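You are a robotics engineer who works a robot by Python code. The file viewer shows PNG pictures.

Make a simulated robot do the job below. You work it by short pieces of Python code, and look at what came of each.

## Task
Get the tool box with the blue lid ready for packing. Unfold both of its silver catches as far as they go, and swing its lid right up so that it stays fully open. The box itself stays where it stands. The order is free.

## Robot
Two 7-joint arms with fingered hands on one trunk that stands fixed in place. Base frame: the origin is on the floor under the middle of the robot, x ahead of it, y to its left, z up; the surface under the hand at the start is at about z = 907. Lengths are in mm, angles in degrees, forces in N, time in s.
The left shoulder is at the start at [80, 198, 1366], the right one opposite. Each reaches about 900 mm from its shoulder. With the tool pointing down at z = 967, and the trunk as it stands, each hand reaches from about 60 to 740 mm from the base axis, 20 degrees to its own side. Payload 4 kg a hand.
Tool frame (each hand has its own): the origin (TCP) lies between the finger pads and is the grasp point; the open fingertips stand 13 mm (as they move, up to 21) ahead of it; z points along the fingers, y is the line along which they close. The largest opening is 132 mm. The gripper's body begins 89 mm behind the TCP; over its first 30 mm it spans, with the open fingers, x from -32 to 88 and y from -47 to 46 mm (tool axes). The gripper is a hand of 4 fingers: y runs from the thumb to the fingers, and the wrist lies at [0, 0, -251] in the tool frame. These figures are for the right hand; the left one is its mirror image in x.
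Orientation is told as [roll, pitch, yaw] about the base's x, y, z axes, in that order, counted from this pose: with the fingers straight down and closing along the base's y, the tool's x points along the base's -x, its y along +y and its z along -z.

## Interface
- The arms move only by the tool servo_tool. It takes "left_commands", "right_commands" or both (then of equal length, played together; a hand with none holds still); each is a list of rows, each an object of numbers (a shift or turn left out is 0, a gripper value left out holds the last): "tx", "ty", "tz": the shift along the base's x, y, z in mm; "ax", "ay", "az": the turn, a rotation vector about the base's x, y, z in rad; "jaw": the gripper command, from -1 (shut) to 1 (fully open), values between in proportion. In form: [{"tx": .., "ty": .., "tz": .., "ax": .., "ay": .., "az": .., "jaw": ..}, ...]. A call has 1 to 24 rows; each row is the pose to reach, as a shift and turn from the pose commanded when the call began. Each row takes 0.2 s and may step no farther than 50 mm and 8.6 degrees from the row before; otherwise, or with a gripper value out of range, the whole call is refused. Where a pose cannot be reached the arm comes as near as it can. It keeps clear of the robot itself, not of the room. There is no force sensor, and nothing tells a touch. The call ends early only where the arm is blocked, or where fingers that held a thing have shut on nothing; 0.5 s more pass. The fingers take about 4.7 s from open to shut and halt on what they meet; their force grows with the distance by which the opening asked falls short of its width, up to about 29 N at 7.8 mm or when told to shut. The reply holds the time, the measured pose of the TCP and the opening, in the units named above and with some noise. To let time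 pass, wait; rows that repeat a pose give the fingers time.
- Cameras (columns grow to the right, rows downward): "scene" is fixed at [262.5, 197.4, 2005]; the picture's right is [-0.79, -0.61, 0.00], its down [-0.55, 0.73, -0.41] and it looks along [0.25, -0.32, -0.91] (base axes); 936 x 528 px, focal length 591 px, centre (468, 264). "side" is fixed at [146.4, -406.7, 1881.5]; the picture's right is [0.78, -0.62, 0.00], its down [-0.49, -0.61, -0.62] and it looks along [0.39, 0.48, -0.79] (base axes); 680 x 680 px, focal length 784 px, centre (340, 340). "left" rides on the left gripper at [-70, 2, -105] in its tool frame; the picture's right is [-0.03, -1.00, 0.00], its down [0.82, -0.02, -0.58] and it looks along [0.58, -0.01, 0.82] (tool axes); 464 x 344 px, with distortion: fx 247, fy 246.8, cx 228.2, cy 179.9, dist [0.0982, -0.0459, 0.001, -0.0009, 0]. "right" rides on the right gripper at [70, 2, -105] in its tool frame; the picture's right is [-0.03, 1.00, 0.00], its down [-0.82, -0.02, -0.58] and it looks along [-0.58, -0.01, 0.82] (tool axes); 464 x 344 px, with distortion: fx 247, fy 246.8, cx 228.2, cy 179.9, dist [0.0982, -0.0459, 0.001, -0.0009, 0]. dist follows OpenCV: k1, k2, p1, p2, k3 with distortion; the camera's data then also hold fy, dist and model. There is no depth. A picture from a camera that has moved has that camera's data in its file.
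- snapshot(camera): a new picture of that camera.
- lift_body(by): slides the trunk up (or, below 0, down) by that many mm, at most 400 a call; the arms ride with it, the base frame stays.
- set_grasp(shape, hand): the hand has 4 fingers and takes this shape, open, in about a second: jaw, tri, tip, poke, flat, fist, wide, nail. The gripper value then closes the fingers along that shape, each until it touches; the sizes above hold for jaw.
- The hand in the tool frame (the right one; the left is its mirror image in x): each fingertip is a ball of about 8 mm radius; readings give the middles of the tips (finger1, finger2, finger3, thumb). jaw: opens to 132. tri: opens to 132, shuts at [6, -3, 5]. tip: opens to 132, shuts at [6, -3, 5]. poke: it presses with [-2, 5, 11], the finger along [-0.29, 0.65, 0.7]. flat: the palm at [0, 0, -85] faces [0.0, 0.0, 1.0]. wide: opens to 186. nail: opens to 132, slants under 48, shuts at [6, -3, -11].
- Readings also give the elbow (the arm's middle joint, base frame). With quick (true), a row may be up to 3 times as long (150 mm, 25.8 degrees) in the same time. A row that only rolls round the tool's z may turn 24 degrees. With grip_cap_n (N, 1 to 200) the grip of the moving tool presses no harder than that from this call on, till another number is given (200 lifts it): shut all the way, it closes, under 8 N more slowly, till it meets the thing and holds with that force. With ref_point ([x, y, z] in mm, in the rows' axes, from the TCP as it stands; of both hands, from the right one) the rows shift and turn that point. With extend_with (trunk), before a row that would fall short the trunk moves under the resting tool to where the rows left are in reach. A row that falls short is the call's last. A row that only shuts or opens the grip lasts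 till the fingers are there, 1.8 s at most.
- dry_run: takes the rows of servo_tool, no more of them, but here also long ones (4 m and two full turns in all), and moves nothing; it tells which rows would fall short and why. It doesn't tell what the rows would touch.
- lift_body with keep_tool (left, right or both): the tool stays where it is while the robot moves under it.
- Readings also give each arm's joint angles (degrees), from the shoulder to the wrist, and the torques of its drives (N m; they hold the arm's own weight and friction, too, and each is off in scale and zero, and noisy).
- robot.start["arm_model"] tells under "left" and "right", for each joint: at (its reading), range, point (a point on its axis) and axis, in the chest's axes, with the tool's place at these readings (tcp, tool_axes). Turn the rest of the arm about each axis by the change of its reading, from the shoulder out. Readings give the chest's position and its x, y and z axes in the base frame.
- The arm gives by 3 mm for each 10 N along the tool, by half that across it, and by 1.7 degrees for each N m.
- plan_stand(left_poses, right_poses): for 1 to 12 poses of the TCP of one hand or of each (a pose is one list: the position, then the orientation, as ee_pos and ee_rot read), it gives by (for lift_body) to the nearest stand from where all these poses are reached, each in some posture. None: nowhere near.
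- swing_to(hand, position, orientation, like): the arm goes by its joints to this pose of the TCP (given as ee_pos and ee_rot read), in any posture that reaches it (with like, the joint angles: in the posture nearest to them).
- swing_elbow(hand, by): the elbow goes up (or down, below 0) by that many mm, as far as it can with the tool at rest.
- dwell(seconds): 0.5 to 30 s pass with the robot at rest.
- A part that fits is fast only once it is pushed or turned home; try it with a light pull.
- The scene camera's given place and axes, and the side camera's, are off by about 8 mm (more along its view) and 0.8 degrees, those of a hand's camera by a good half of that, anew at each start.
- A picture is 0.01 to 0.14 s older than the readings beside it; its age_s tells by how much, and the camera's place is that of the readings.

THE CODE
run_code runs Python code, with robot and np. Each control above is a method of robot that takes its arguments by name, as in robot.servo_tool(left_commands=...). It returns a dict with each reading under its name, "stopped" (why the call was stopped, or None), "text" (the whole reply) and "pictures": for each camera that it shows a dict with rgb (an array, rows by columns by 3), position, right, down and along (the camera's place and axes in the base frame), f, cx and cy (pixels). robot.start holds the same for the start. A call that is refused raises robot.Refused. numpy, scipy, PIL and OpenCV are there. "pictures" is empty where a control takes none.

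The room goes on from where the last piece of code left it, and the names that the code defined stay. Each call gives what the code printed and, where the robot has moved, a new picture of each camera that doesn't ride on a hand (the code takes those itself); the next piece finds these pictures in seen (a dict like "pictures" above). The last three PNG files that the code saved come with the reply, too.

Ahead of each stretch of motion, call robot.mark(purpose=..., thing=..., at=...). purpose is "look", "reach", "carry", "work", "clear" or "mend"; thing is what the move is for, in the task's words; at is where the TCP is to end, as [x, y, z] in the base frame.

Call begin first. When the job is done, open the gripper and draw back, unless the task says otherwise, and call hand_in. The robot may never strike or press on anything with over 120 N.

Request:
begin()

```text
The code runs in /workdir/runs/start0.
time_s: 0.0
left_ee_pos: [681.6, 197.9, 1102.4]
left_ee_rot: [0.0, 0.0, 0.0]
left_width: 132.0
left_shape: jaw
left_fingertips: [[-18.4, 74.0, 5.1], [17.7, 74.7, 5.0], [17.9, -73.8, 4.9], [-18.5, -74.2, 5.1]]
left_joint angles: [0.0, 55.1, 16.1, 45.9, 110.0, 159.4, -160.0]
left_joint torques: [0.41, 25.97, 12.33, 4.75, 0.08, -0.07, 0.01]
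left_elbow: [387.8, 197.3, 1251.3]
right_ee_pos: [682.1, -197.8, 1103.7]
right_ee_rot: [0.1, 0.0, 0.0]
right_width: 131.8
right_shape: jaw
right_fingertips: [[17.6, 74.5, 4.4], [-17.4, 73.1, 4.4], [-18.4, -74.1, 4.7], [17.8, -73.6, 5.8]]
right_joint angles: [0.0, 54.1, 19.1, 43.3, 111.6, 157.6, 21.6]
right_joint torques: [1.42, 19.46, 13.84, 4.32, 0.32, -0.04, -0.24]
right_elbow: [386.8, -198.4, 1252.4]
trunk travel left (down, up): [-775.0, 65.0]
chest position: [6.2, 0.5, 1366.5]
chest axes: [[1.0, 0.0, -0.0041], [0.0, 1.0, 0.0], [0.0041, 0.0, 1.0]]
at 0 s; pictures: scene, side
```

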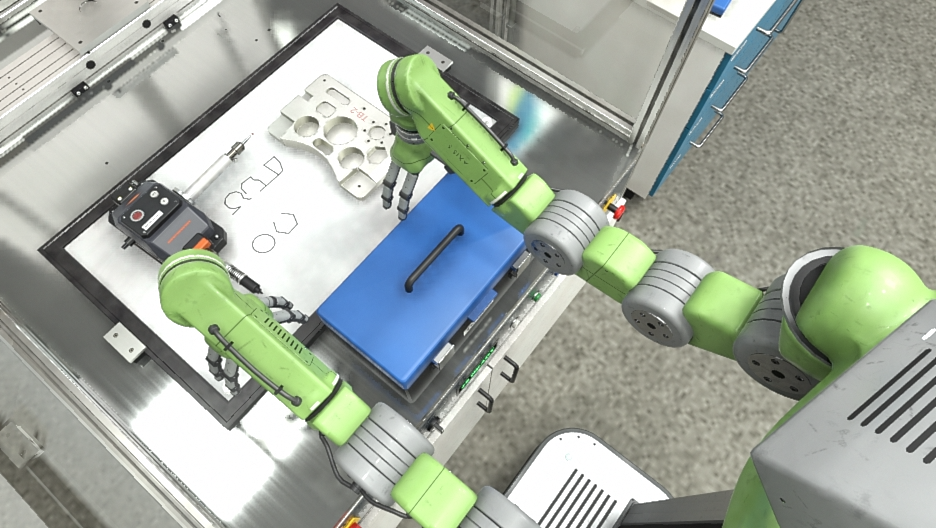

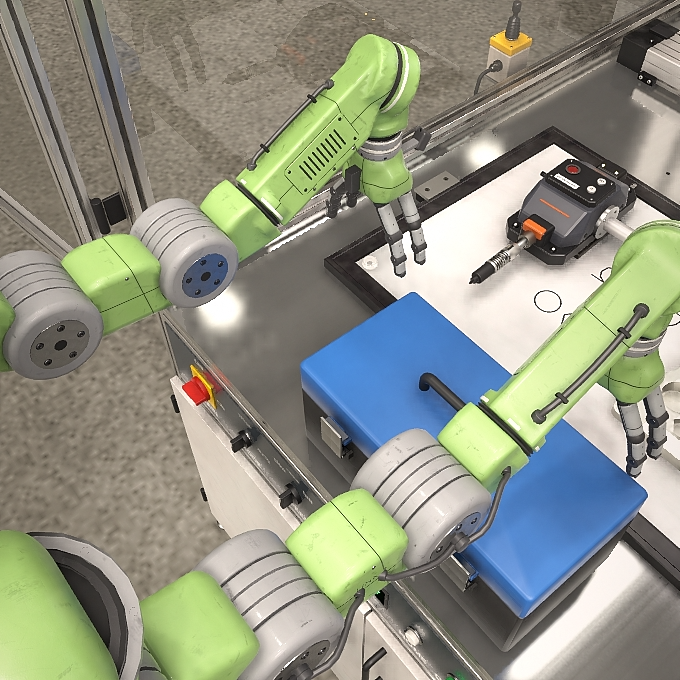

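```python
import numpy as np, cv2
from PIL import Image
print(robot.start.keys())
print(robot.start['arm_model'])
P=robot.start['pictures']
for k,v in P.items(): print(k,{a:b for a,b in v.items() if a!='rgb'})
def crop(p,box,s,name):
    im=Image.fromarray(p['rgb']).crop(box); im=im.resize((im.width*s,im.height*s),Image.BICUBIC); im.save(name)
crop(P['scene'],(300,160,570,430),4,'a.png')
crop(P['side'],(280,270,670,670),3,'b.png')
l=robot.snapshot(camera='left'); r=robot.snapshot(camera='right')
L=l['pictures']['left']; R=r['pictures']['right']
Image.fromarray(np.hstack([L['rgb'],R['rgb']])).resize((1856,688),Image.BICUBIC).save('c.png')
print({a:b for a,b in L.items() if a!='rgb'})
print({a:b for a,b in R.items() if a!='rgb'})
```

```text
dict_keys(['stopped', 'text', 'time_s', 'left_ee_pos', 'left_ee_rot', 'left_width', 'left_shape', 'left_fingertips', 'left_joint angles', 'left_joint torques', 'left_elbow', 'right_ee_pos', 'right_ee_rot', 'right_width', 'right_shape', 'right_fingertips', 'right_joint angles', 'right_joint torques', 'right_elbow', 'trunk travel left (down, up)', 'chest position', 'chest axes', 'pictures', 'arm_model'])
{'left': {'at': [-0.01, 55.13, 16.06, 45.87, 109.96, 159.43, -160.03], 'range': [[-107.0, 107.0], [-66.0, 124.0], [-26.0, 95.0], [2.0, 147.0], [-164.0, 164.0], [-164.0, 164.0], [-172.0, 172.0]], 'point': [[74.0, 197.6, 100.5], [74.4, 197.6, 0.4], [212.6, 197.5, -95.0], [383.3, 197.5, -114.3], [486.6, 197.5, -101.6], [670.9, 197.5, -6.4], [671.5, 197.5, -76.4]], 'axis': [[-0.0041, 0.0, 1.0], [-0.0001, -1.0, 0.0], [-0.0001, -1.0, 0.0], [-0.0001, -1.0, 0.0], [-0.8887, 0.0001, -0.4586], [-0.8177, 0.2957, 0.4939], [-0.0075, 0.0003, 1.0]], 'slides': [False, False, False, False, False, False, False], 'tcp': [672.8, 197.4, -257.8], 'tool_axes':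 [[-1.0, -0.0002, -0.0075], [-0.0003, 1.0, -0.0003], [0.0075, -0.0003, -1.0]]}, 'right': {'at': [0.0, 54.12, 19.12, 43.28, 111.63, 157.59, 21.64], 'range': [[-107.0, 107.0], [-66.0, 124.0], [-26.0, 95.0], [2.0, 147.0], [-164.0, 164.0], [-164.0, 164.0], [-172.0, 172.0]], 'point': [[74.0, -197.5, 100.5], [74.4, -197.5, 0.5], [210.9, -197.5, -97.4], [382.1, -197.5, -110.6], [485.5, -197.5, -98.9], [670.8, -197.5, -5.5], [671.4, -197.4, -75.5]], 'axis': [[0.0041, 0.0, -1.0], [0.0, -1.0, 0.0], [0.0, -1.0, 0.0], [0.0, -1.0, 0.0], [0.8929, 0.0001, 0.4502], [0.809, 0.3193, -0.4936], [0.008, 0.0005, -1.0]], 'slides': [False, False, False, False, False, False, False], 'tcp': [672.8, -197.4, -256.8], 'tool_axes': [[-1.0, 0.0004, -0.0079], [0.0004, 1.0, 0.0005], [0.008, 0.0005, -1.0]]}}
scene {'position': array([ 262.5,  197.4, 2005. ]), 'right': array([-0.7945, -0.6072,  0.    ]), 'down': array([-0.5549,  0.7261, -0.4059]), 'along': array([ 0.2465, -0.3225, -0.9139]), 'f': 591.3, 'cx': 468.0, 'cy': 264.0, 'age_s': 0.035}
right {'position': array([ 612.9, -196.3, 1208. ]), 'right': array([0.0267, 0.9997, 0.0026]), 'down': array([ 0.8158, -0.0232,  0.5779]), 'along': array([ 0.5777, -0.0133, -0.8162]), 'f': 247.0, 'cx': 228.2, 'cy': 179.9, 'fy': 246.8, 'dist': array([ 0.0982, -0.0459,  0.001 , -0.0009,  0.    ]), 'model': 'radial', 'age_s': 0.039}
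left {'position': array([ 751.2,  198.3, 1206.6]), 'right': array([ 2.620e-02, -9.997e-01,  7.000e-04]), 'down': array([-0.8153, -0.0209,  0.5786]), 'along': array([-0.5784, -0.0158, -0.8156]), 'f': 247.0, 'cx': 228.2, 'cy': 179.9, 'fy': 246.8, 'dist': array([ 0.0982, -0.0459,  0.001 , -0.0009,  0.    ]), 'model': 'radial', 'age_s': 0.031}
side {'position': array([ 146.4, -406.7, 1881.5]), 'right': array([ 0.7806, -0.625 ,  0.    ]), 'down': array([-0.4923, -0.6148, -0.6162]), 'along': array([ 0.3852,  0.481 , -0.7876]), 'f': 784.1, 'cx': 340.0, 'cy': 340.0, 'age_s': 0.05}
{'position': array([ 751.2,  198.3, 1206.6]), 'right': array([ 2.620e-02, -9.997e-01,  7.000e-04]), 'down': array([-0.8153, -0.0209,  0.5786]), 'along': array([-0.5784, -0.0158, -0.8156]), 'f': 247.0, 'cx': 228.2, 'cy': 179.9, 'fy': 246.8, 'dist': array([ 0.0982, -0.0459,  0.001 , -0.0009,  0.    ]), 'model': 'radial', 'age_s': 0.031}
{'position': array([ 612.9, -196.3, 1208. ]), 'right': array([0.0267, 0.9997, 0.0026]), 'down': array([ 0.8158, -0.0232,  0.5779]), 'along': array([ 0.5777, -0.0133, -0.8162]), 'f': 247.0, 'cx': 228.2, 'cy': 179.9, 'fy': 246.8, 'dist': array([ 0.0982, -0.0459,  0.001 , -0.0009,  0.    ]), 'model': 'radial', 'age_s': 0.039}
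at 0 s; pictures: a.png, b.png, c.png
```

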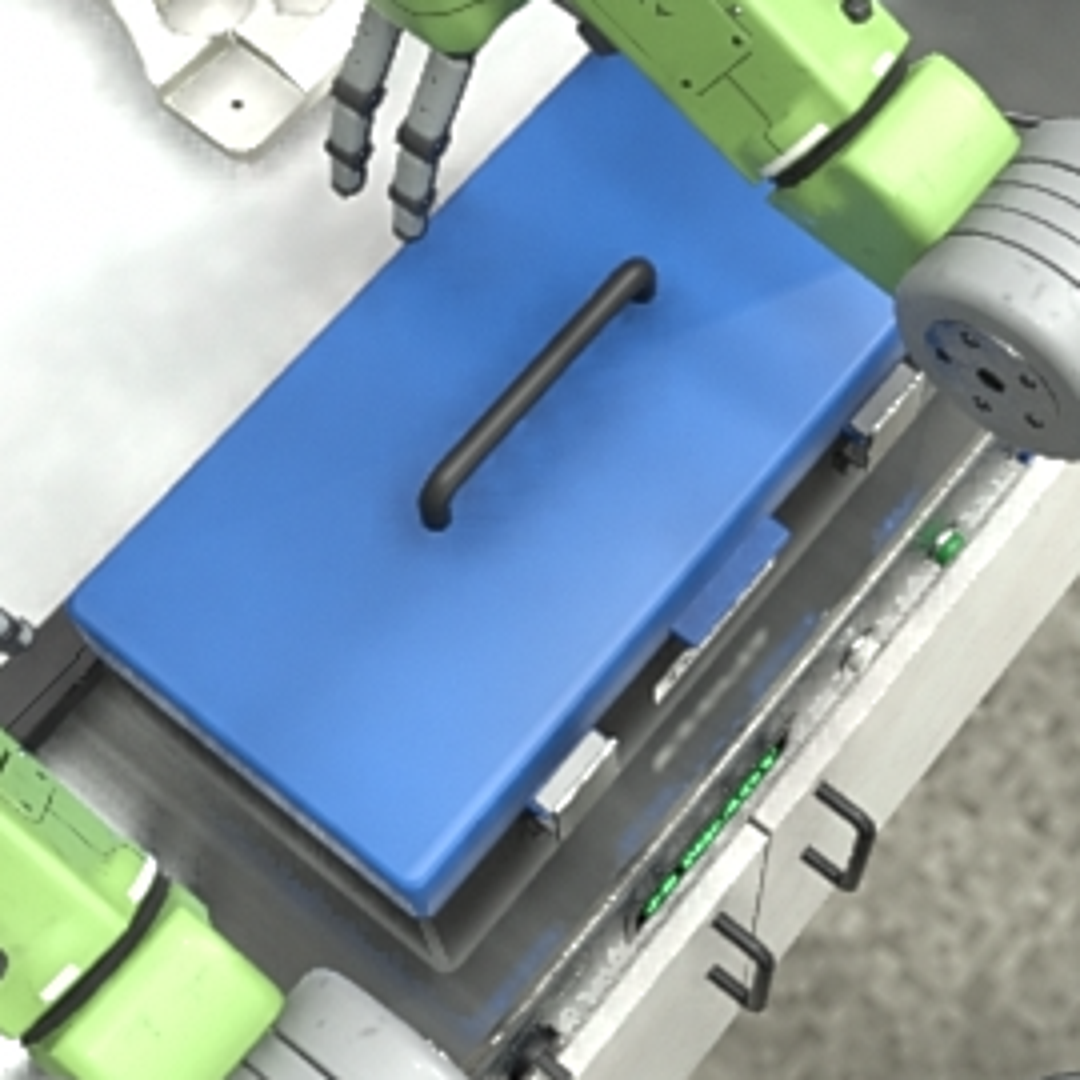

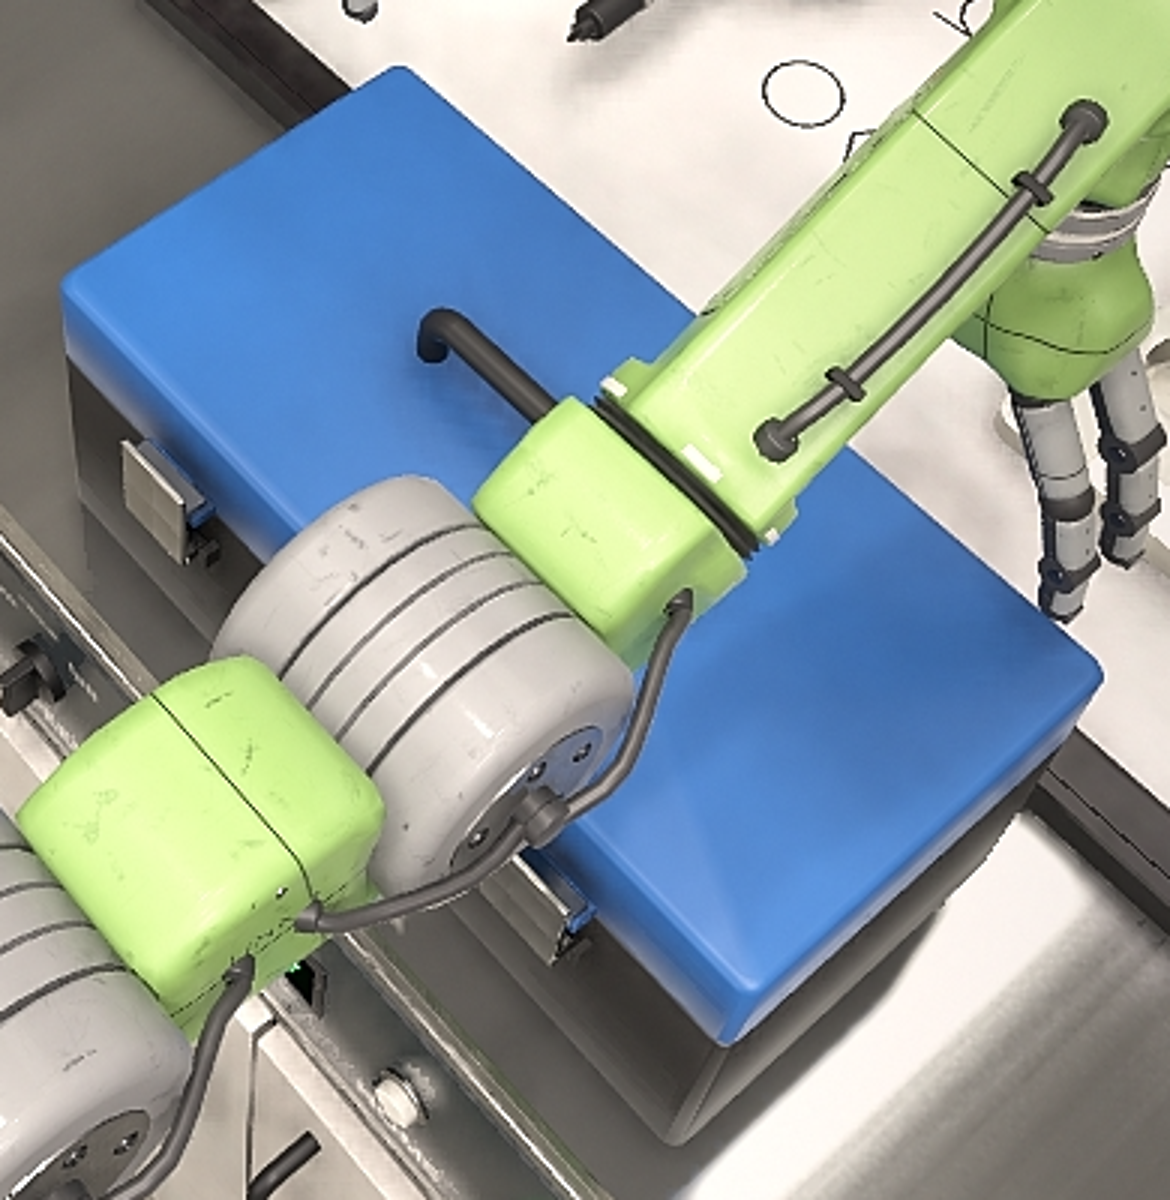

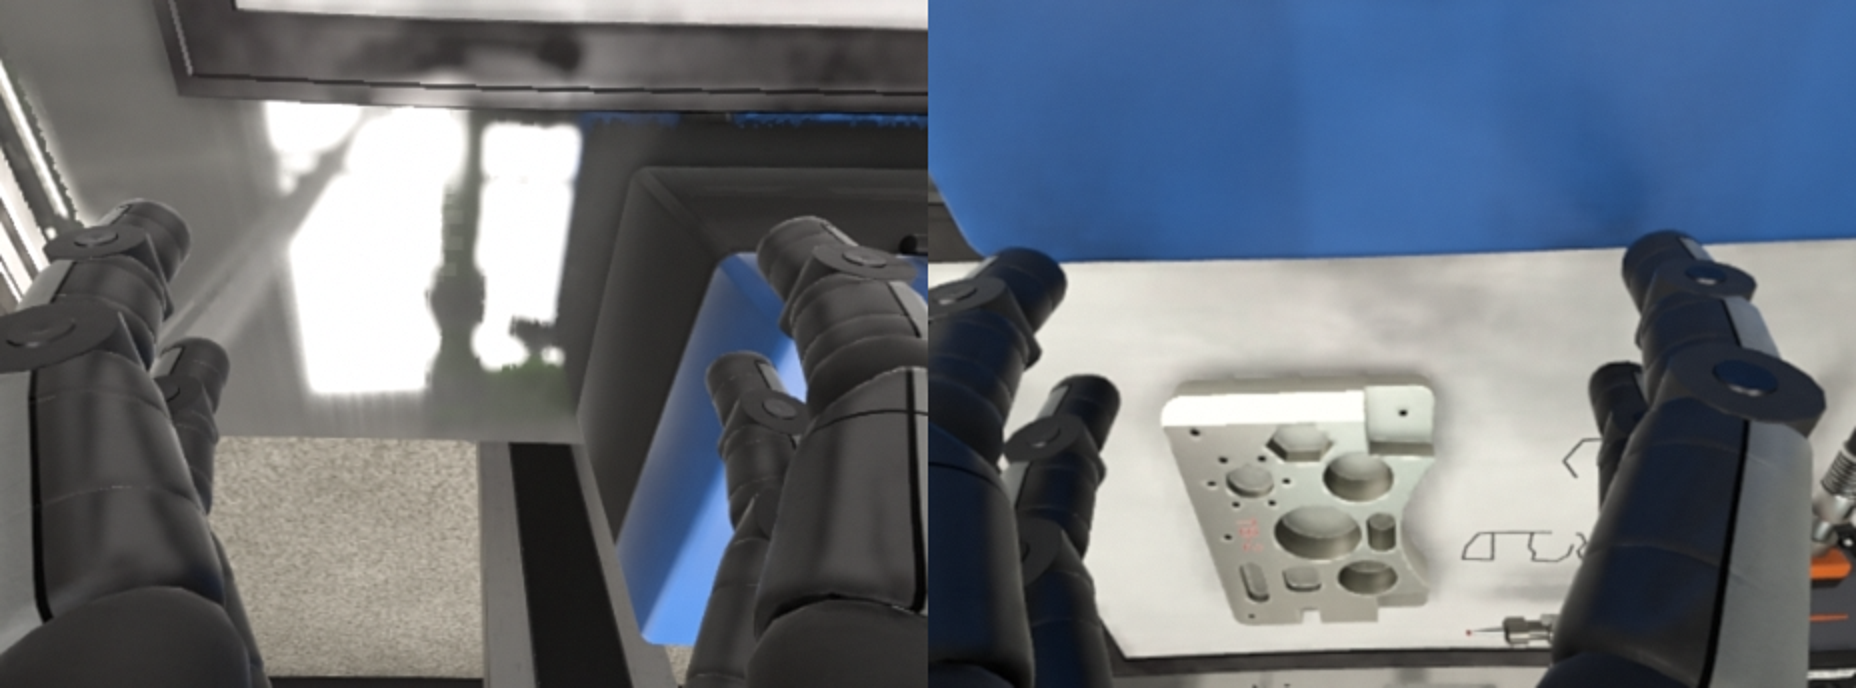

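```python
def ray(p,uv):
    u,v=uv
    if 'dist' in p:
        K=np.array([[p['f'],0,p['cx']],[0,p['fy'],p['cy']],[0,0,1]])
        x,y=cv2.undistortPoints(np.array([[[u,v]]],float),K,np.array(p['dist']))[0,0]
    else: x,y=(u-p['cx'])/p['f'],(v-p['cy'])/p['f']
    d=p['along']+x*p['right']+y*p['down']; return np.array(p['position'],float),d/np.linalg.norm(d)
def tri(*obs):
    A=np.zeros((3,3));b=np.zeros(3);rs=[ray(p,uv) for p,uv in obs]
    for o,d in rs:
        M=np.eye(3)-np.outer(d,d);A+=M;b+=M@o
    X=np.linalg.solve(A,b)
    return X.round(1),[round(float(np.linalg.norm(np.cross(X-o,d))),1) for o,d in rs]
def onplane(p,uv,val,ax=2):
    o,d=ray(p,uv); return (o+d*(val-o[ax])/d[ax]).round(1)
def proj(p,X):
    d=np.array(X,float)-p['position']; c=np.array([d@p['right'],d@p['down'],d@p['along']])
    if 'dist' in p:
        K=np.array([[p['f'],0,p['cx']],[0,p['fy'],p['cy']],[0,0,1]])
        return cv2.projectPoints(c[None],np.zeros(3),np.zeros(3),K,np.array(p['dist']))[0][0,0]
    return np.array([p['cx']+p['f']*c[0]/c[2],p['cy']+p['f']*c[1]/c[2]])
S=P['scene'];D=P['side']
a=lambda x,y:(300+x/4,160+y/4)
b=lambda x,y:(280+x/3,270+y/3)
for n,s,d in [('FL top',a(415,890),b(65,285)),('BL top',a(68,603),b(400,66)),('FR top',a(900,320),b(745,990)),('handle L base',a(435,518),b(432,350)),('FL bottom',a(445,968),b(82,505)),('FL lid low',a(425,915),b(68,345)),('catchL top L',a(537,797),b(135,440)),('catchL top R',a(605,735),b(190,495))]:
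    print(n,tri((S,s),(D,d)))
def avg(cam,n=8):
    ps=[robot.snapshot(camera=cam)['pictures'][cam] for i in range(n)]
    p=dict(ps[-1]); p['rgb']=np.mean([q['rgb'].astype(float) for q in ps],0).round().astype(np.uint8); return p
S=avg('scene');D=avg('side')
crop(S,(420,250,540,380),9,'a.png')
crop(D,(305,400,375,470),14,'b.png')
crop(D,(430,535,500,605),14,'c.png')
```

```text
FL top (array([ 476.5,   91.3, 1065.2]), [4.8, 4.8])
BL top (array([ 665.8,   87.8, 1075.8]), [4.7, 4.7])
FR top (array([ 503. , -284.9,  969.6]), [19.2, 19.2])
handle L base (array([ 571.3,  -35.5, 1072.2]), [6.1, 6.1])
FL bottom (array([480.4,  91.1, 880.7]), [2.6, 2.6])
FL lid low (array([ 476.5,   91.8, 1019.7]), [4.6, 4.6])
catchL top L (array([ 466.2,   27. , 1032.6]), [2.7, 2.7])
catchL top R (array([ 461.9,  -11.2, 1038.7]), [5.8, 5.8])
at 0 s; pictures: a.png, b.png, c.png
```

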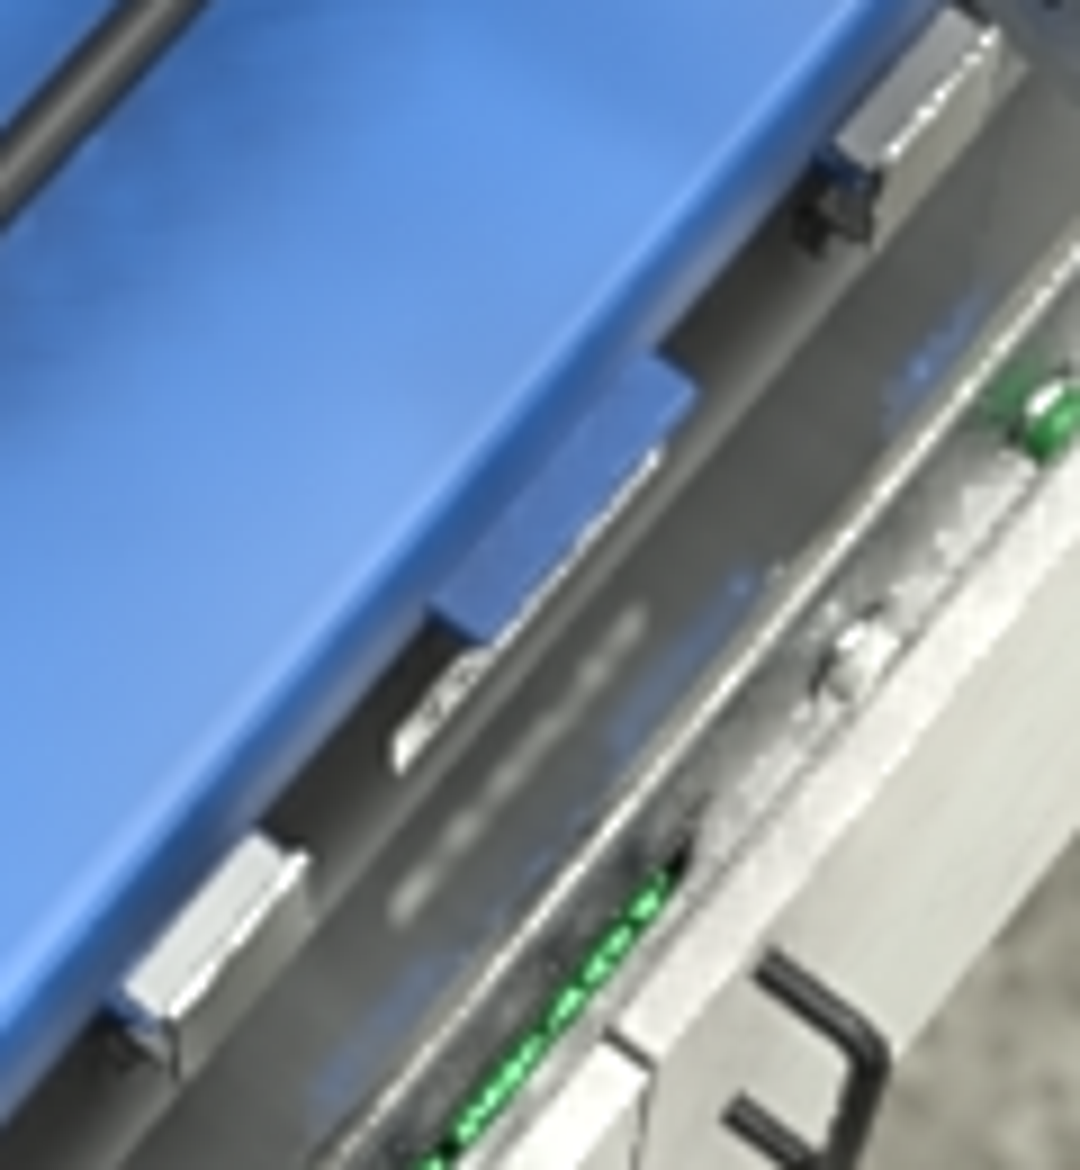

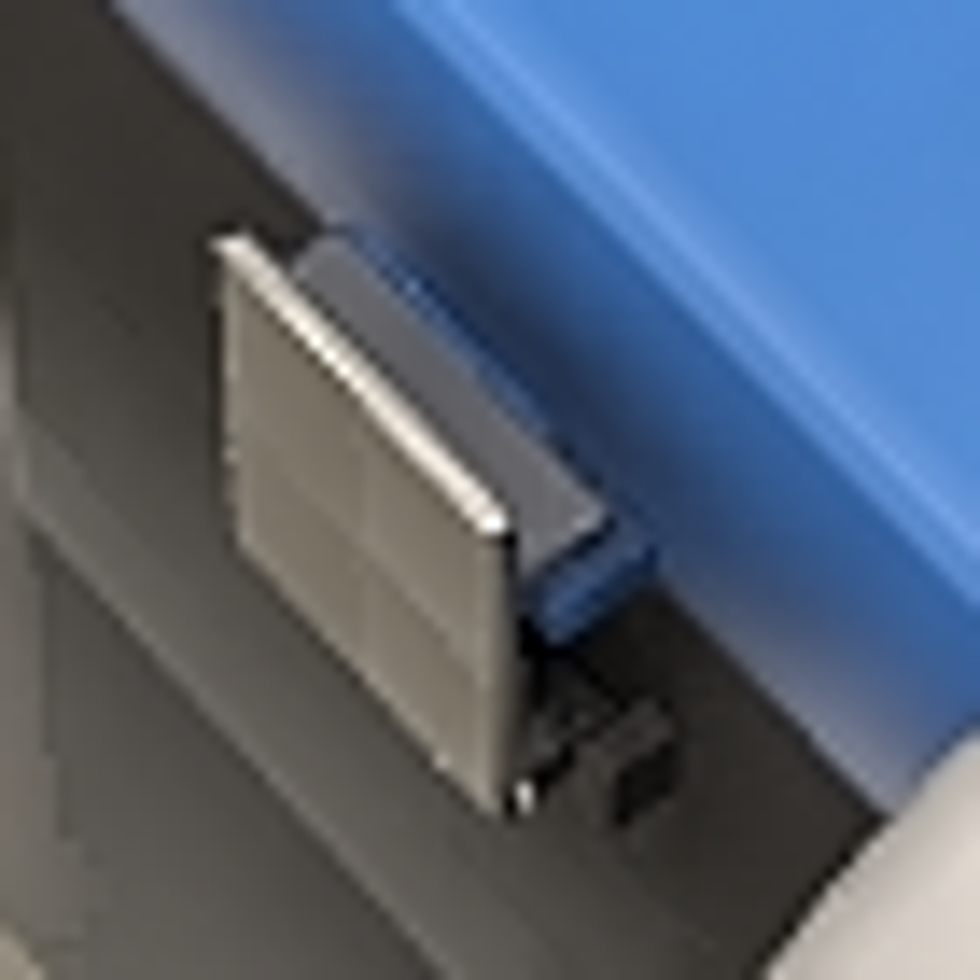

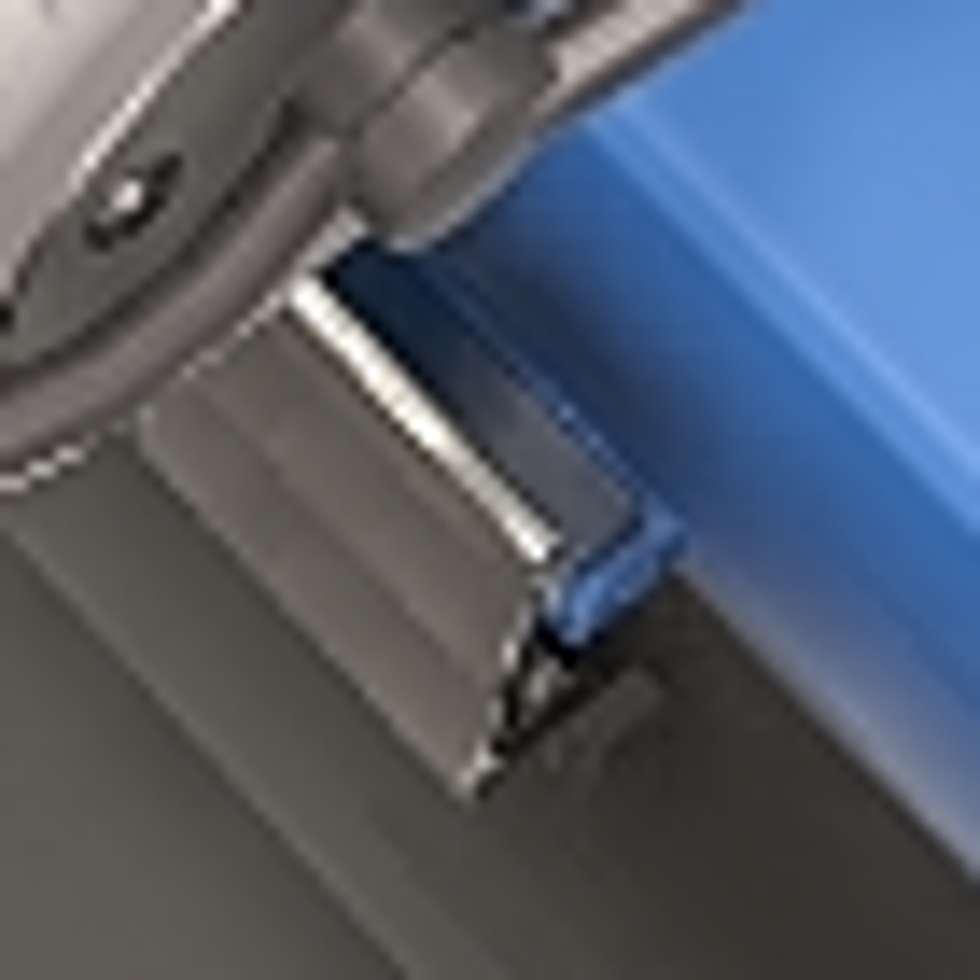

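```python
from scipy.spatial.transform import Rotation as Rot
from PIL import ImageDraw
R0=np.diag([-1.,1,-1])
def Rtool(rpy): return Rot.from_euler('xyz',rpy,degrees=True).as_matrix()@R0
def tips(st,h): return np.array(st[h+'_ee_pos'])+np.array(st[h+'_fingertips'])@Rtool(st[h+'_ee_rot']).T
st=robot.start
def view(p,box,s,pts=(),grid=0):
    im=Image.fromarray(p['rgb']).crop(box); im=im.resize((im.width*s,im.height*s),Image.BICUBIC); d=ImageDraw.Draw(im)
    for i,X in enumerate(pts):
        u,v=proj(p,X); x=(u-box[0])*s;y=(v-box[1])*s
        d.ellipse([x-3,y-3,x+3,y+3],fill=(255,0,0)); d.text((x+5,y),str(i),fill=(255,0,0))
    return im
T=np.vstack([tips(st,'left'),tips(st,'right')]);print(T)
view(S,(190,170,430,410),5,T).save('a.png')
view(D,(360,190,460,290),9,T).save('b.png')
view(D,(590,400,680,500),9,T).save('c.png')
```

```text
[[ 700.          271.9        1097.3       ]
 [ 663.9         272.6        1097.4       ]
 [ 663.7         124.1        1097.5       ]
 [ 700.1         123.7        1097.3       ]
 [ 664.5        -123.29243403 1099.43003366]
 [ 699.5        -124.69243189 1099.42759021]
 [ 700.5        -271.8916841  1098.87067833]
 [ 664.3        -271.389765   1097.77155267]]
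at 0 s; pictures: a.png, b.png, c.png
```

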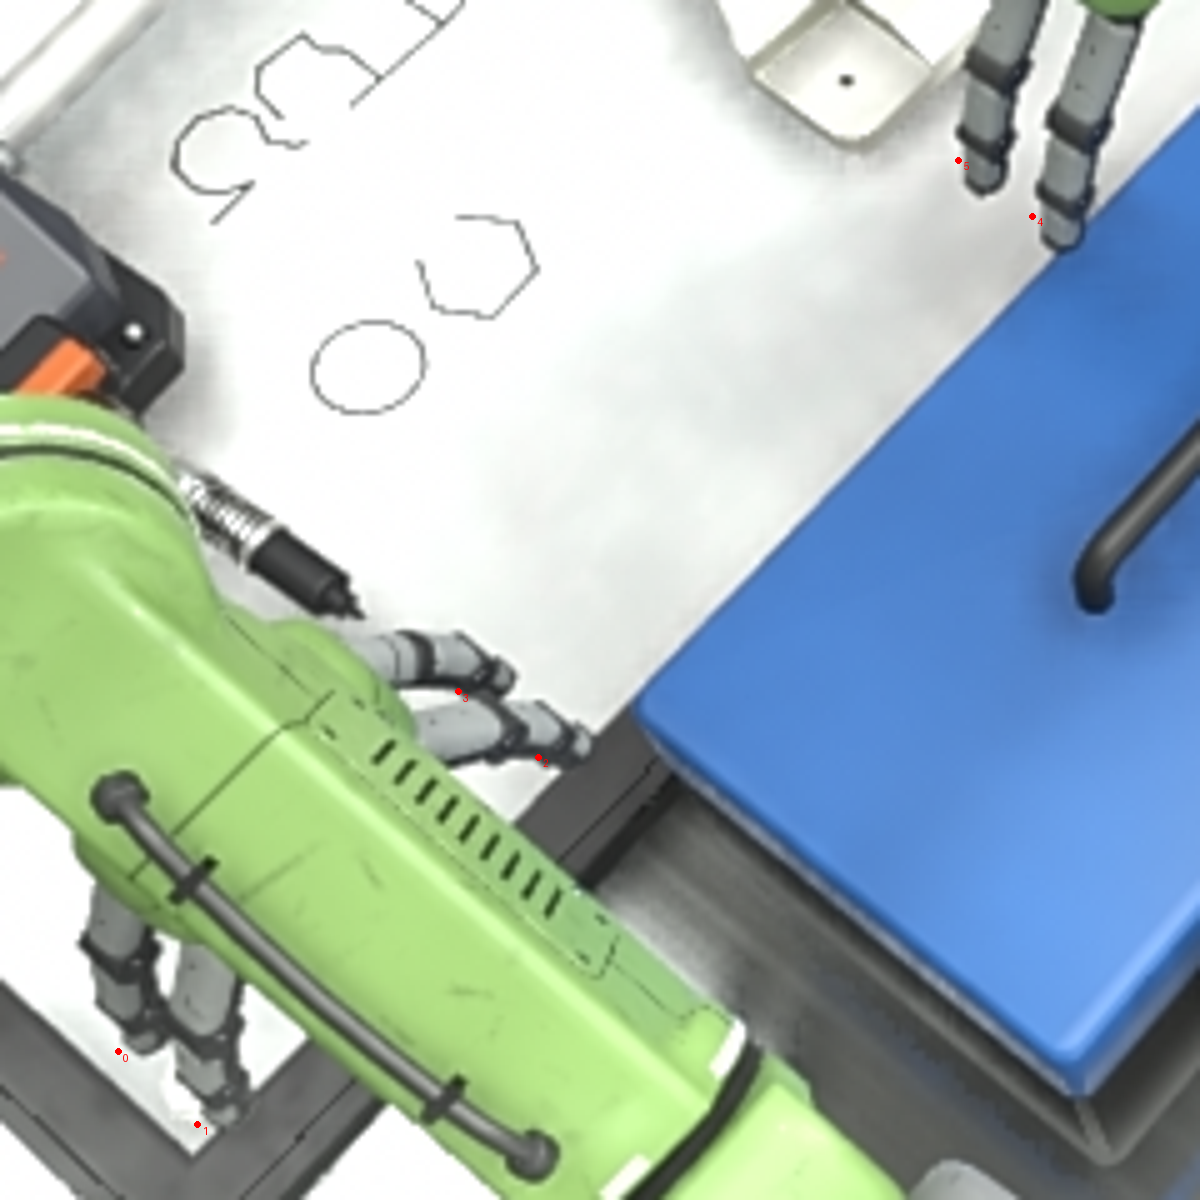

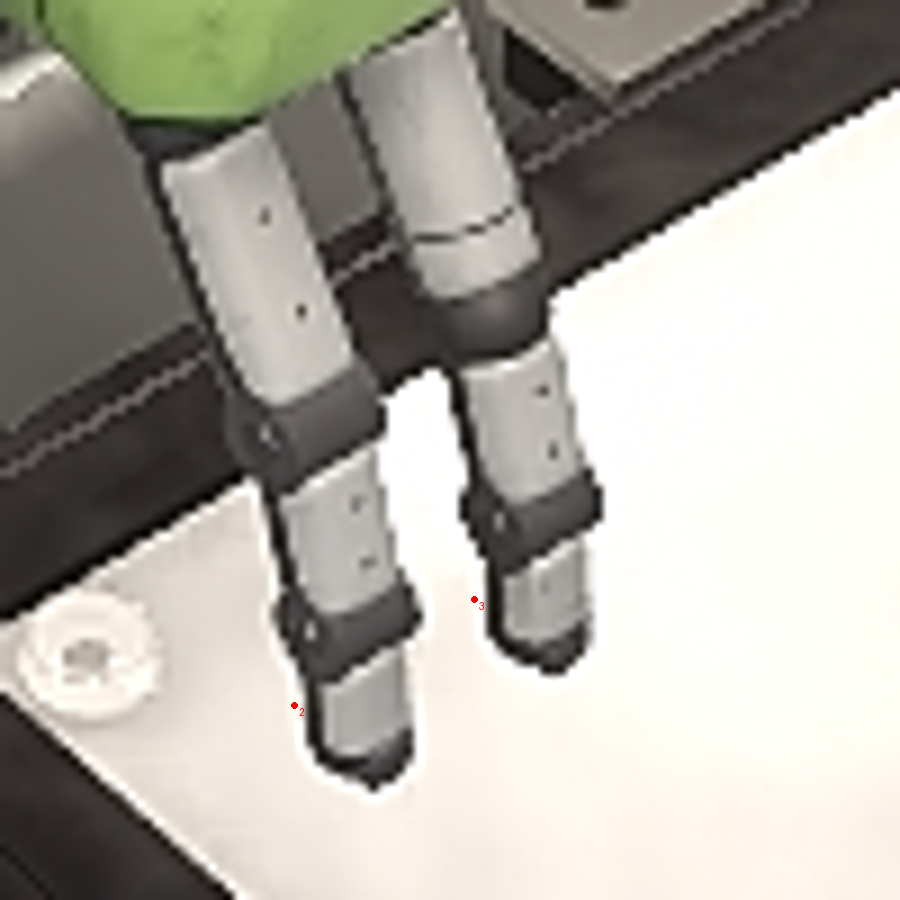

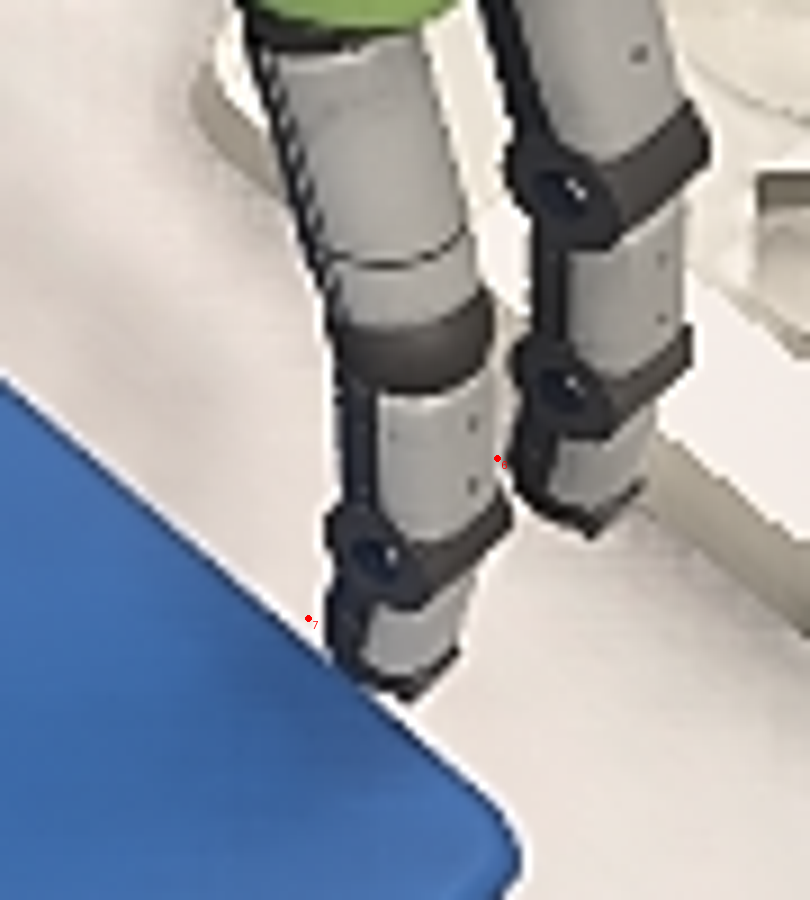

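```python
from scipy.optimize import least_squares
def cv(box,s): return lambda x,y:(box[0]+x/s,box[1]+y/s)
sa=cv((190,170),5); db=cv((360,190),9); dc=cv((590,400),9)
known=[('S',T[0],sa(143,1030)),('S',T[1],sa(222,1103)),('S',T[2],sa(572,745)),('S',T[3],sa(495,680)),('S',T[4],sa(1062,230)),('S',T[5],sa(985,172)),
('D',T[2],db(360,735)),('D',T[3],db(540,622)),('D',T[7],dc(388,640)),('D',T[6],dc(575,475))]
s9=cv((420,250),9); dl=cv((305,400),14); dr=cv((430,535),14)
shared=[(sa(368,367),b(803,93)),(sa(362,615),b(570,40)),((137.3,215.5),(573.5,169.5)),(sa(640,710),b(400,68)),(sa(1072,1062),b(66,285)),
(s9(168,1015),dl(228,245)),(s9(302,858),dl(495,522)),(s9(993,38),dr(545,552)),(s9(125,995),dl(335,237)),(s9(260,832),dl(603,515))]
def adj(p,x):
    q=dict(p);Rr=Rot.from_rotvec(x[3:6]).as_matrix();q['position']=p['position']+x[:3]
    for k in('right','down','along'):q[k]=Rr@p[k]
    return q
S0=P['scene'];D0=P['side']
def calib():
    X0=np.concatenate([np.zeros(12)]+[tri((S0,s),(D0,d))[0] for s,d in shared])
    def res(x):
        c={'S':adj(S0,x[:6]),'D':adj(D0,x[6:12])};r=[x[:3]/6,x[3:6]/0.01,x[6:9]/6,x[9:12]/0.01]
        for k,X,uv in known:r.append((proj(c[k],X)-uv)/0.9)
        for i,(s,d) in enumerate(shared):
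            X=x[12+3*i:15+3*i];r+=[(proj(c['S'],X)-s)/0.7,(proj(c['D'],X)-d)/0.7]
        return np.concatenate(r)
    o=least_squares(res,X0);print(o.x[:12].round(4),o.cost);print(o.x[12:].reshape(-1,3).round(1));print(o.fun.round(1));return o.x
xc=calib()
Sc=adj(S,xc[:6]);Dc=adj(D,xc[6:12])
for n,s,d in [('handle L base',a(435,518),b(432,350)),('FL bottom',a(445,968),b(82,505)),('FL lid low',a(425,915),b(68,345)),('catchL bot L',s9(178,1075),dl(240,545)),('catchL bot R',s9(312,915),dl(505,812)),('catchR bot R',s9(1005,105),dr(470,795))]:
    print(n,tri((Sc,s),(Dc,d)))
for n,uv in [('FR',b(745,990)),('BR',b(1100,675)),('FL',b(66,285)),('BL',b(400,68))]: print(n,onplane(Dc,uv,1060))
print('tab',[onplane(Sc,s9(*uv),1022) for uv in [(430,600),(485,648),(697,390),(655,352)]])
print('edge',[onplane(Sc,s9(*uv),907) for uv in [(345,1150),(1075,255)]])
```

```text
[-2.97820e+00  5.30700e+00  1.08093e+01 -6.20000e-03 -1.30000e-03
  2.19000e-02 -3.40600e+00  2.28510e+00  1.32060e+00  6.70000e-03
  3.20000e-03  8.00000e-04] 13.417315481758207
[[ 923.    42.4  921.3]
 [ 819.7  123.4  966.1]
 [1094.   166.7 1022.5]
 [ 664.6   96.5 1076.2]
 [ 472.9   95.4 1073.8]
 [ 454.9   31.8 1045.4]
 [ 454.5   -6.8 1047.4]
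 [ 457.3 -229.8 1039.9]
 [ 466.5   31.9 1034.9]
 [ 465.9   -7.8 1038. ]]
[-0.5  0.9  1.8 -0.6 -0.1  2.2 -0.6  0.4  0.2  0.7  0.3  0.1  0.9  0.1
  0.4  0.2 -1.4  0.9 -1.5  0.7  0.3 -0.8  1.6 -0.5 -0.1 -0.6 -0.2  0.3
  0.2 -0.3  0.3  0.2  0.1  0.1  0.1 -0.1  0.2  0.4  0.3 -0.2 -0.1 -0.3
 -0.2  0.1 -0.5 -0.8 -0.6  0.4 -0.3 -0.4 -0.3  0.2  0.5  0.6  0.5 -0.3
  0.2  0.3  0.3 -0.1 -0.7 -1.  -0.7  0.4  0.1  0.1  0.1 -0.1  0.2  0.3
  0.2 -0.1]
handle L base (array([ 570.9,  -29. , 1076.6]), [0.3, 0.3])
FL bottom (array([476. ,  95.5, 892.6]), [2.7, 2.7])
FL lid low (array([ 473. ,   96.5, 1028.3]), [0.2, 0.2])
catchL bot L (array([455.3,  31. , 994.9]), [1.6, 1.6])
catchL bot R (array([ 454.5,   -9.1, 1000.3]), [1.2, 1.2])
catchR bot R (array([ 451.7, -233.5, 1005.5]), [0.1, 0.1])
FR [ 479.7 -293.3 1060. ]
BR [ 676.3 -294.5 1060. ]
FL [ 478.9  103.9 1060. ]
BL [ 676.   106.6 1060. ]
tab [array([ 473.6,  -68.9, 1022. ]), array([ 459. ,  -67.8, 1022. ]), array([ 459.6, -137. , 1022. ]), array([ 471.2, -138.2, 1022. ])]
edge [array([436.2,   6.2, 907. ]), array([ 436. , -255.8,  907. ])]
at 0 s; pictures: none, as the robot has not moved
```

```python
AM=robot.start['arm_model']
def fk(h,q,chest=np.array([6.2,0.5,1366.5]),allp=False):
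    m=AM[h];Rm=np.eye(3);t=np.zeros(3);pts=[]
    for i in range(7):
        ax=np.array(m['axis'][i]);ax/=np.linalg.norm(ax);p=np.array(m['point'][i])
        pts.append(Rm@p+t+chest)
        Ri=Rot.from_rotvec(ax*np.radians(q[i]-m['at'][i])).as_matrix()
        t=Rm@(p-Ri@p)+t;Rm=Rm@Ri
    out=(Rm@np.array(m['tcp'])+t+chest,Rm@np.array(m['tool_axes']).T)
    return out+(np.array(pts),) if allp else out
def Rh(tilt,yaw=90,side=0,az=0):
    # tilt: fingers lean forward (+x) from straight down
    return Rot.from_euler('z',az,degrees=True).as_matrix()@Rot.from_euler('y',-tilt,degrees=True).as_matrix()@Rot.from_euler('x',side,degrees=True).as_matrix()@Rot.from_euler('z',yaw,degrees=True).as_matrix()@R0
def rpy(Rm): return Rot.from_matrix(Rm@R0.T).as_euler('xyz',degrees=True)
cmd={'left':(np.array([682.,197.8,1103.]),R0.copy()),'right':(np.array([682.,-197.8,1103.5]),R0.copy())}
def row(h,p,Rm,jaw=None):
    d=np.array(p)-cmd[h][0];rv=Rot.from_matrix(Rm@cmd[h][1].T).as_rotvec()
    r=dict(tx=float(d[0]),ty=float(d[1]),tz=float(d[2]),ax=float(rv[0]),ay=float(rv[1]),az=float(rv[2]))
    if jaw is not None:r['jaw']=float(jaw)
    return r
for h,y in(('left',12),('right',-212)):
  for yaw in (90,-90):
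    for tilt in (10,20):
        rows=[row(h,[415,y,1110],Rh(tilt,yaw)),row(h,[420,y,1045],Rh(tilt,yaw)),row(h,[370,y,1000],Rh(tilt,yaw)),row(h,[380,y,960],Rh(tilt,yaw))]
        r=robot.dry_run(**{h+'_commands':rows});print(h,yaw,tilt,r['text'])
print(r.keys())
```

```text
left 90 10 left hand would fall short: row 1 (row 1: joint 3, 6 at its end (1 is at the shoulder); short by 87.0 mm and 24.0 degrees; another posture of the arm reaches the last pose; with extend_with the robot looks for a place from which the rows are in reach)
left fingertips at the last pose, as now bent (base frame): [[305.0, 30.0, 943.0], [305.0, -6.0, 943.0], [451.0, -6.0, 969.0], [451.0, 30.0, 969.0]]
left 90 20 every row is in reach
left fingertips at the last pose, as now bent (base frame): [[309.0, 30.0, 931.0], [309.0, -6.0, 931.0], [448.0, -6.0, 981.0], [448.0, 30.0, 981.0]]
left -90 10 left hand would fall short: row 1, 2, 3, 4 (row 1: joint 3, 7 at its end (1 is at the shoulder); short by 185.0 mm and 51.0 degrees; another posture of the arm reaches the last pose; with extend_with the robot looks for a place from which the rows are in reach)
left fingertips at the last pose, as now bent (base frame): [[451.0, -6.0, 969.0], [451.0, 30.0, 969.0], [305.0, 30.0, 943.0], [305.0, -6.0, 943.0]]
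left -90 20 left hand would fall short: row 1, 2, 3, 4 (row 1: joint 3, 7 at its end (1 is at the shoulder); short by 183.0 mm and 51.0 degrees; another posture of the arm reaches the last pose; with extend_with the robot looks for a place from which the rows are in reach)
left fingertips at the last pose, as now bent (base frame): [[448.0, -6.0, 981.0], [448.0, 30.0, 981.0], [309.0, 30.0, 931.0], [309.0, -6.0, 931.0]]
right 90 10 right hand would fall short: row 1, 2 (row 1: joint 3, 6 at its end (1 is at the shoulder); short by 99.0 mm and 33.0 degrees; another posture of the arm reaches the last pose; with extend_with the robot looks for a place from which the rows are in reach)
right fingertips at the last pose, as now bent (base frame): [[305.0, -230.0, 943.0], [305.0, -194.0, 943.0], [451.0, -194.0, 969.0], [451.0, -230.0, 969.0]]
right 90 20 every row is in reach
right fingertips at the last pose, as now bent (base frame): [[309.0, -230.0, 931.0], [309.0, -194.0, 931.0], [448.0, -194.0, 982.0], [448.0, -230.0, 982.0]]
right -90 10 right hand would fall short: row 1, 2 (row 1: joint 3, 6 at its end (1 is at the shoulder); short by 99.0 mm and 33.0 degrees; another posture of the arm reaches the last pose; with extend_with the robot looks for a place from which the rows are in reach)
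right fingertips at the last pose, as now bent (base frame): [[451.0, -194.0, 969.0], [451.0, -230.0, 969.0], [305.0, -230.0, 943.0], [305.0, -194.0, 943.0]]
right -90 20 every row is in reach
right fingertips at the last pose, as now bent (base frame): [[448.0, -194.0, 982.0], [448.0, -230.0, 982.0], [309.0, -230.0, 931.0], [309.0, -194.0, 931.0]]
dict_keys(['stopped', 'text', 'every row is in reach', 'right fingertips at the last pose, as now bent (base frame)', 'pictures'])
at 0 s; pictures: scene, side
```

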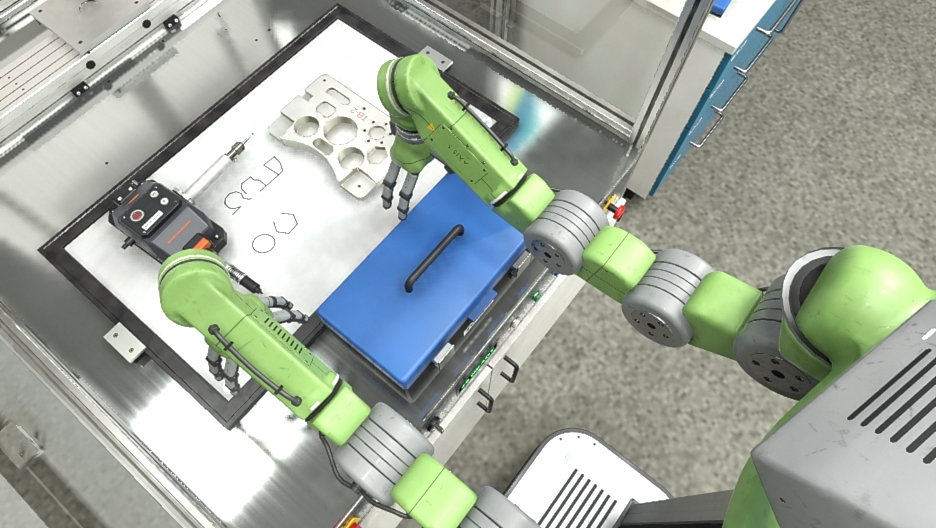

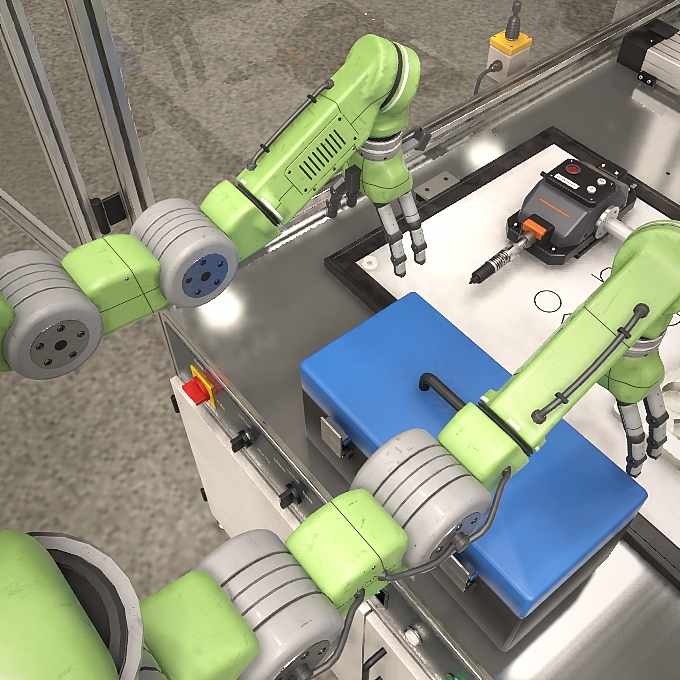

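```python
from scipy.interpolate import CubicSpline, PchipInterpolator
def ik(h,p,Rm,q0):
    rg=np.array(AM[h]['range']);q0=np.clip(np.array(q0,float),rg[:,0]+1e-3,rg[:,1]-1e-3)
    def f(q):
        a_,b_=fk(h,q);return np.concatenate([a_-p,300*Rot.from_matrix(b_@Rm.T).as_rotvec(),0.02*(q-q0)])
    o=least_squares(f,q0,bounds=(rg[:,0],rg[:,1]));return o.x,np.linalg.norm(o.fun[:6])
jw=lambda w:2*w/132-1
def check(rows):
    pp=np.zeros(3);pr=Rot.identity();m1=m2=0
    for r in rows:
        p=np.array([r['tx'],r['ty'],r['tz']]);q=Rot.from_rotvec([r['ax'],r['ay'],r['az']])
        m1=max(m1,np.linalg.norm(p-pp));m2=max(m2,np.degrees((q*pr.inv()).magnitude()));pp,pr=p,q
    return len(rows),round(m1,1),round(m2,1)
def go(dry=False,extra={},**paths):
    kw={h+'_commands':[row(h,*x) for x in ps] for h,ps in paths.items()}
    print({k:check(v) for k,v in kw.items()})
    if dry:
        r=robot.dry_run(**kw);print(r['text']);return r
    r=robot.servo_tool(**kw,**extra);print(r['text'])
    for h,ps in paths.items():
        if r['stopped'] is None: cmd[h]=(np.array(ps[-1][0],float),ps[-1][1])
        else: cmd[h]=(np.array(r[h+'_ee_pos']),Rtool(r[h+'_ee_rot']))
    return r
print('handle top',tri((Sc,a(432,490)),(Dc,b(440,320))))
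def approach(h,yc):
    p0=cmd[h][0];n=14
    s=np.arange(1,n+1)/n
    x=PchipInterpolator([0,.25,.6,.85,1],[p0[0],645,520,440,420])(s)
    z=PchipInterpolator([0,.3,.6,.85,1],[p0[2],1150,1148,1110,1088])(s)
    y=p0[1]+(yc-p0[1])*(3*s**2-2*s**3)
    tl=PchipInterpolator([0,.3,.6,1],[0,13,20,20])(s)
    return [(np.array([x[i],y[i],z[i]]),Rh(tl[i],90*s[i]),jw(132-68*min(1,s[i]*1.1))) for i in range(n)]
pl=approach('left',12);pr=approach('right',-212)
go(dry=True,left=pl,right=pr)
for h,ps in(('left',pl),('right',pr)):
    q=AM[h]['at']
    for p,Rm,j in ps:
        q,e=ik(h,p,Rm,q);print(h,p.round(),q.round(),round(e,1),fk(h,q,allp=True)[2][3].round())
```

```text
handle top (array([ 571.3,  -31.5, 1101. ]), [1.0, 1.0])
{'left_commands': (14, np.float64(35.2), np.float64(7.4)), 'right_commands': (14, np.float64(29.1), np.float64(7.4))}
every row is in reach
left fingertips at the last pose, as now bent (base frame): [[349.0, 30.0, 1059.0], [349.0, -6.0, 1059.0], [488.0, -6.0, 1109.0], [488.0, 30.0, 1109.0]]
right fingertips at the last pose, as now bent (base frame): [[349.0, -230.0, 1059.0], [349.0, -194.0, 1059.0], [488.0, -194.0, 1110.0], [488.0, -230.0, 1110.0]]
left [ 675.  195. 1120.] [  -0.   50.   22.   50.  106.  163. -157.] 0.0 [ 381.  197. 1241.]
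left [ 665.  188. 1134.] [  -1.   41.   35.   49.  106.  164. -150.] 0.0 [ 364.  193. 1238.]
left [ 652.  176. 1145.] [  -2.   34.   45.   49.  105.  164. -143.] 0.0 [ 346.  187. 1233.]
left [ 637.  161. 1150.] [  -4.   27.   53.   50.  105.  164. -135.] 0.0 [ 328.  180. 1224.]
left [ 614.  144. 1150.] [  -7.   18.   61.   53.  104.  164. -127.] 0.0 [ 303.  172. 1212.]
left [ 587.  125. 1150.] [ -10.    8.   69.   57.  103.  164. -118.] 0.0 [ 275.  165. 1200.]
left [ 558.  105. 1149.] [ -13.   -1.   75.   62.  101.  164. -109.] 0.0 [ 247.  159. 1190.]
left [ 530.   85. 1148.] [ -17.   -8.   81.   65.   99.  164. -100.] 0.0 [ 222.  155. 1185.]
left [ 505.   66. 1146.] [-21. -15.  85.  66.  98. 164. -90.] 0.0 [ 201.  152. 1183.]
left [ 479.   49. 1135.] [-26. -20.  86.  70.  96. 164. -80.] 0.0 [ 180.  151. 1175.]
left [ 455.   34. 1121.] [-30. -25.  85.  76.  95. 164. -71.] 0.0 [ 163.  152. 1163.]
left [ 439.   22. 1109.] [-33. -27.  82.  80.  94. 164. -62.] 0.0 [ 152.  152. 1152.]
left [ 427.   15. 1098.] [-35. -27.  79.  83.  93. 164. -53.] 0.0 [ 145.  153. 1143.]
left [ 420.   12. 1088.] [-36. -27.  76.  86.  93. 164. -46.] 0.0 [ 140.  155. 1134.]
right [ 675. -198. 1120.] [  0.  48.  27.  45. 110. 159.  14.] 0.0 [ 378. -198. 1248.]
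right [ 665. -199. 1134.] [  0.  41.  38.  46. 109. 161.   6.] 0.0 [ 362. -198. 1241.]
right [ 652. -199. 1145.] [  0.  33.  47.  47. 108. 162.  -2.] 0.0 [ 345. -198. 1235.]
right [ 637. -201. 1150.] [  0.  26.  55.  49. 108. 162.  -9.] 0.0 [ 325. -199. 1226.]
right [ 614. -202. 1150.] [  1.  16.  64.  52. 108. 162. -15.] 0.0 [ 300. -199. 1214.]
right [ 587. -203. 1150.] [  1.   6.  72.  56. 108. 162. -22.] 0.0 [ 271. -200. 1201.]
right [ 558. -205. 1149.] [  1.  -4.  79.  61. 108. 162. -28.] 0.0 [ 240. -200. 1191.]
right [ 530. -206. 1148.] [  1. -14.  85.  66. 109. 161. -34.] 0.0 [ 211. -200. 1185.]
right [ 505. -208. 1146.] [  2. -23.  90.  69. 109. 161. -41.] 0.0 [ 186. -200. 1182.]
right [ 479. -209. 1135.] [  2. -31.  92.  76. 111. 160. -46.] 0.0 [ 158. -200. 1173.]
right [ 455. -210. 1121.] [  3. -38.  91.  83. 113. 157. -51.] 0.0 [ 132. -199. 1162.]
right [ 439. -211. 1109.] [  3. -43.  89.  89. 115. 155. -55.] 0.0 [ 113. -199. 1154.]
right [ 427. -212. 1098.] [  3. -46.  87.  93. 118. 152. -59.] 0.0 [  98. -198. 1148.]
right [ 420. -212. 1088.] [  3. -48.  85.  96. 120. 149. -64.] 0.0 [  87. -197. 1142.]
at 0 s; pictures: scene, side
```

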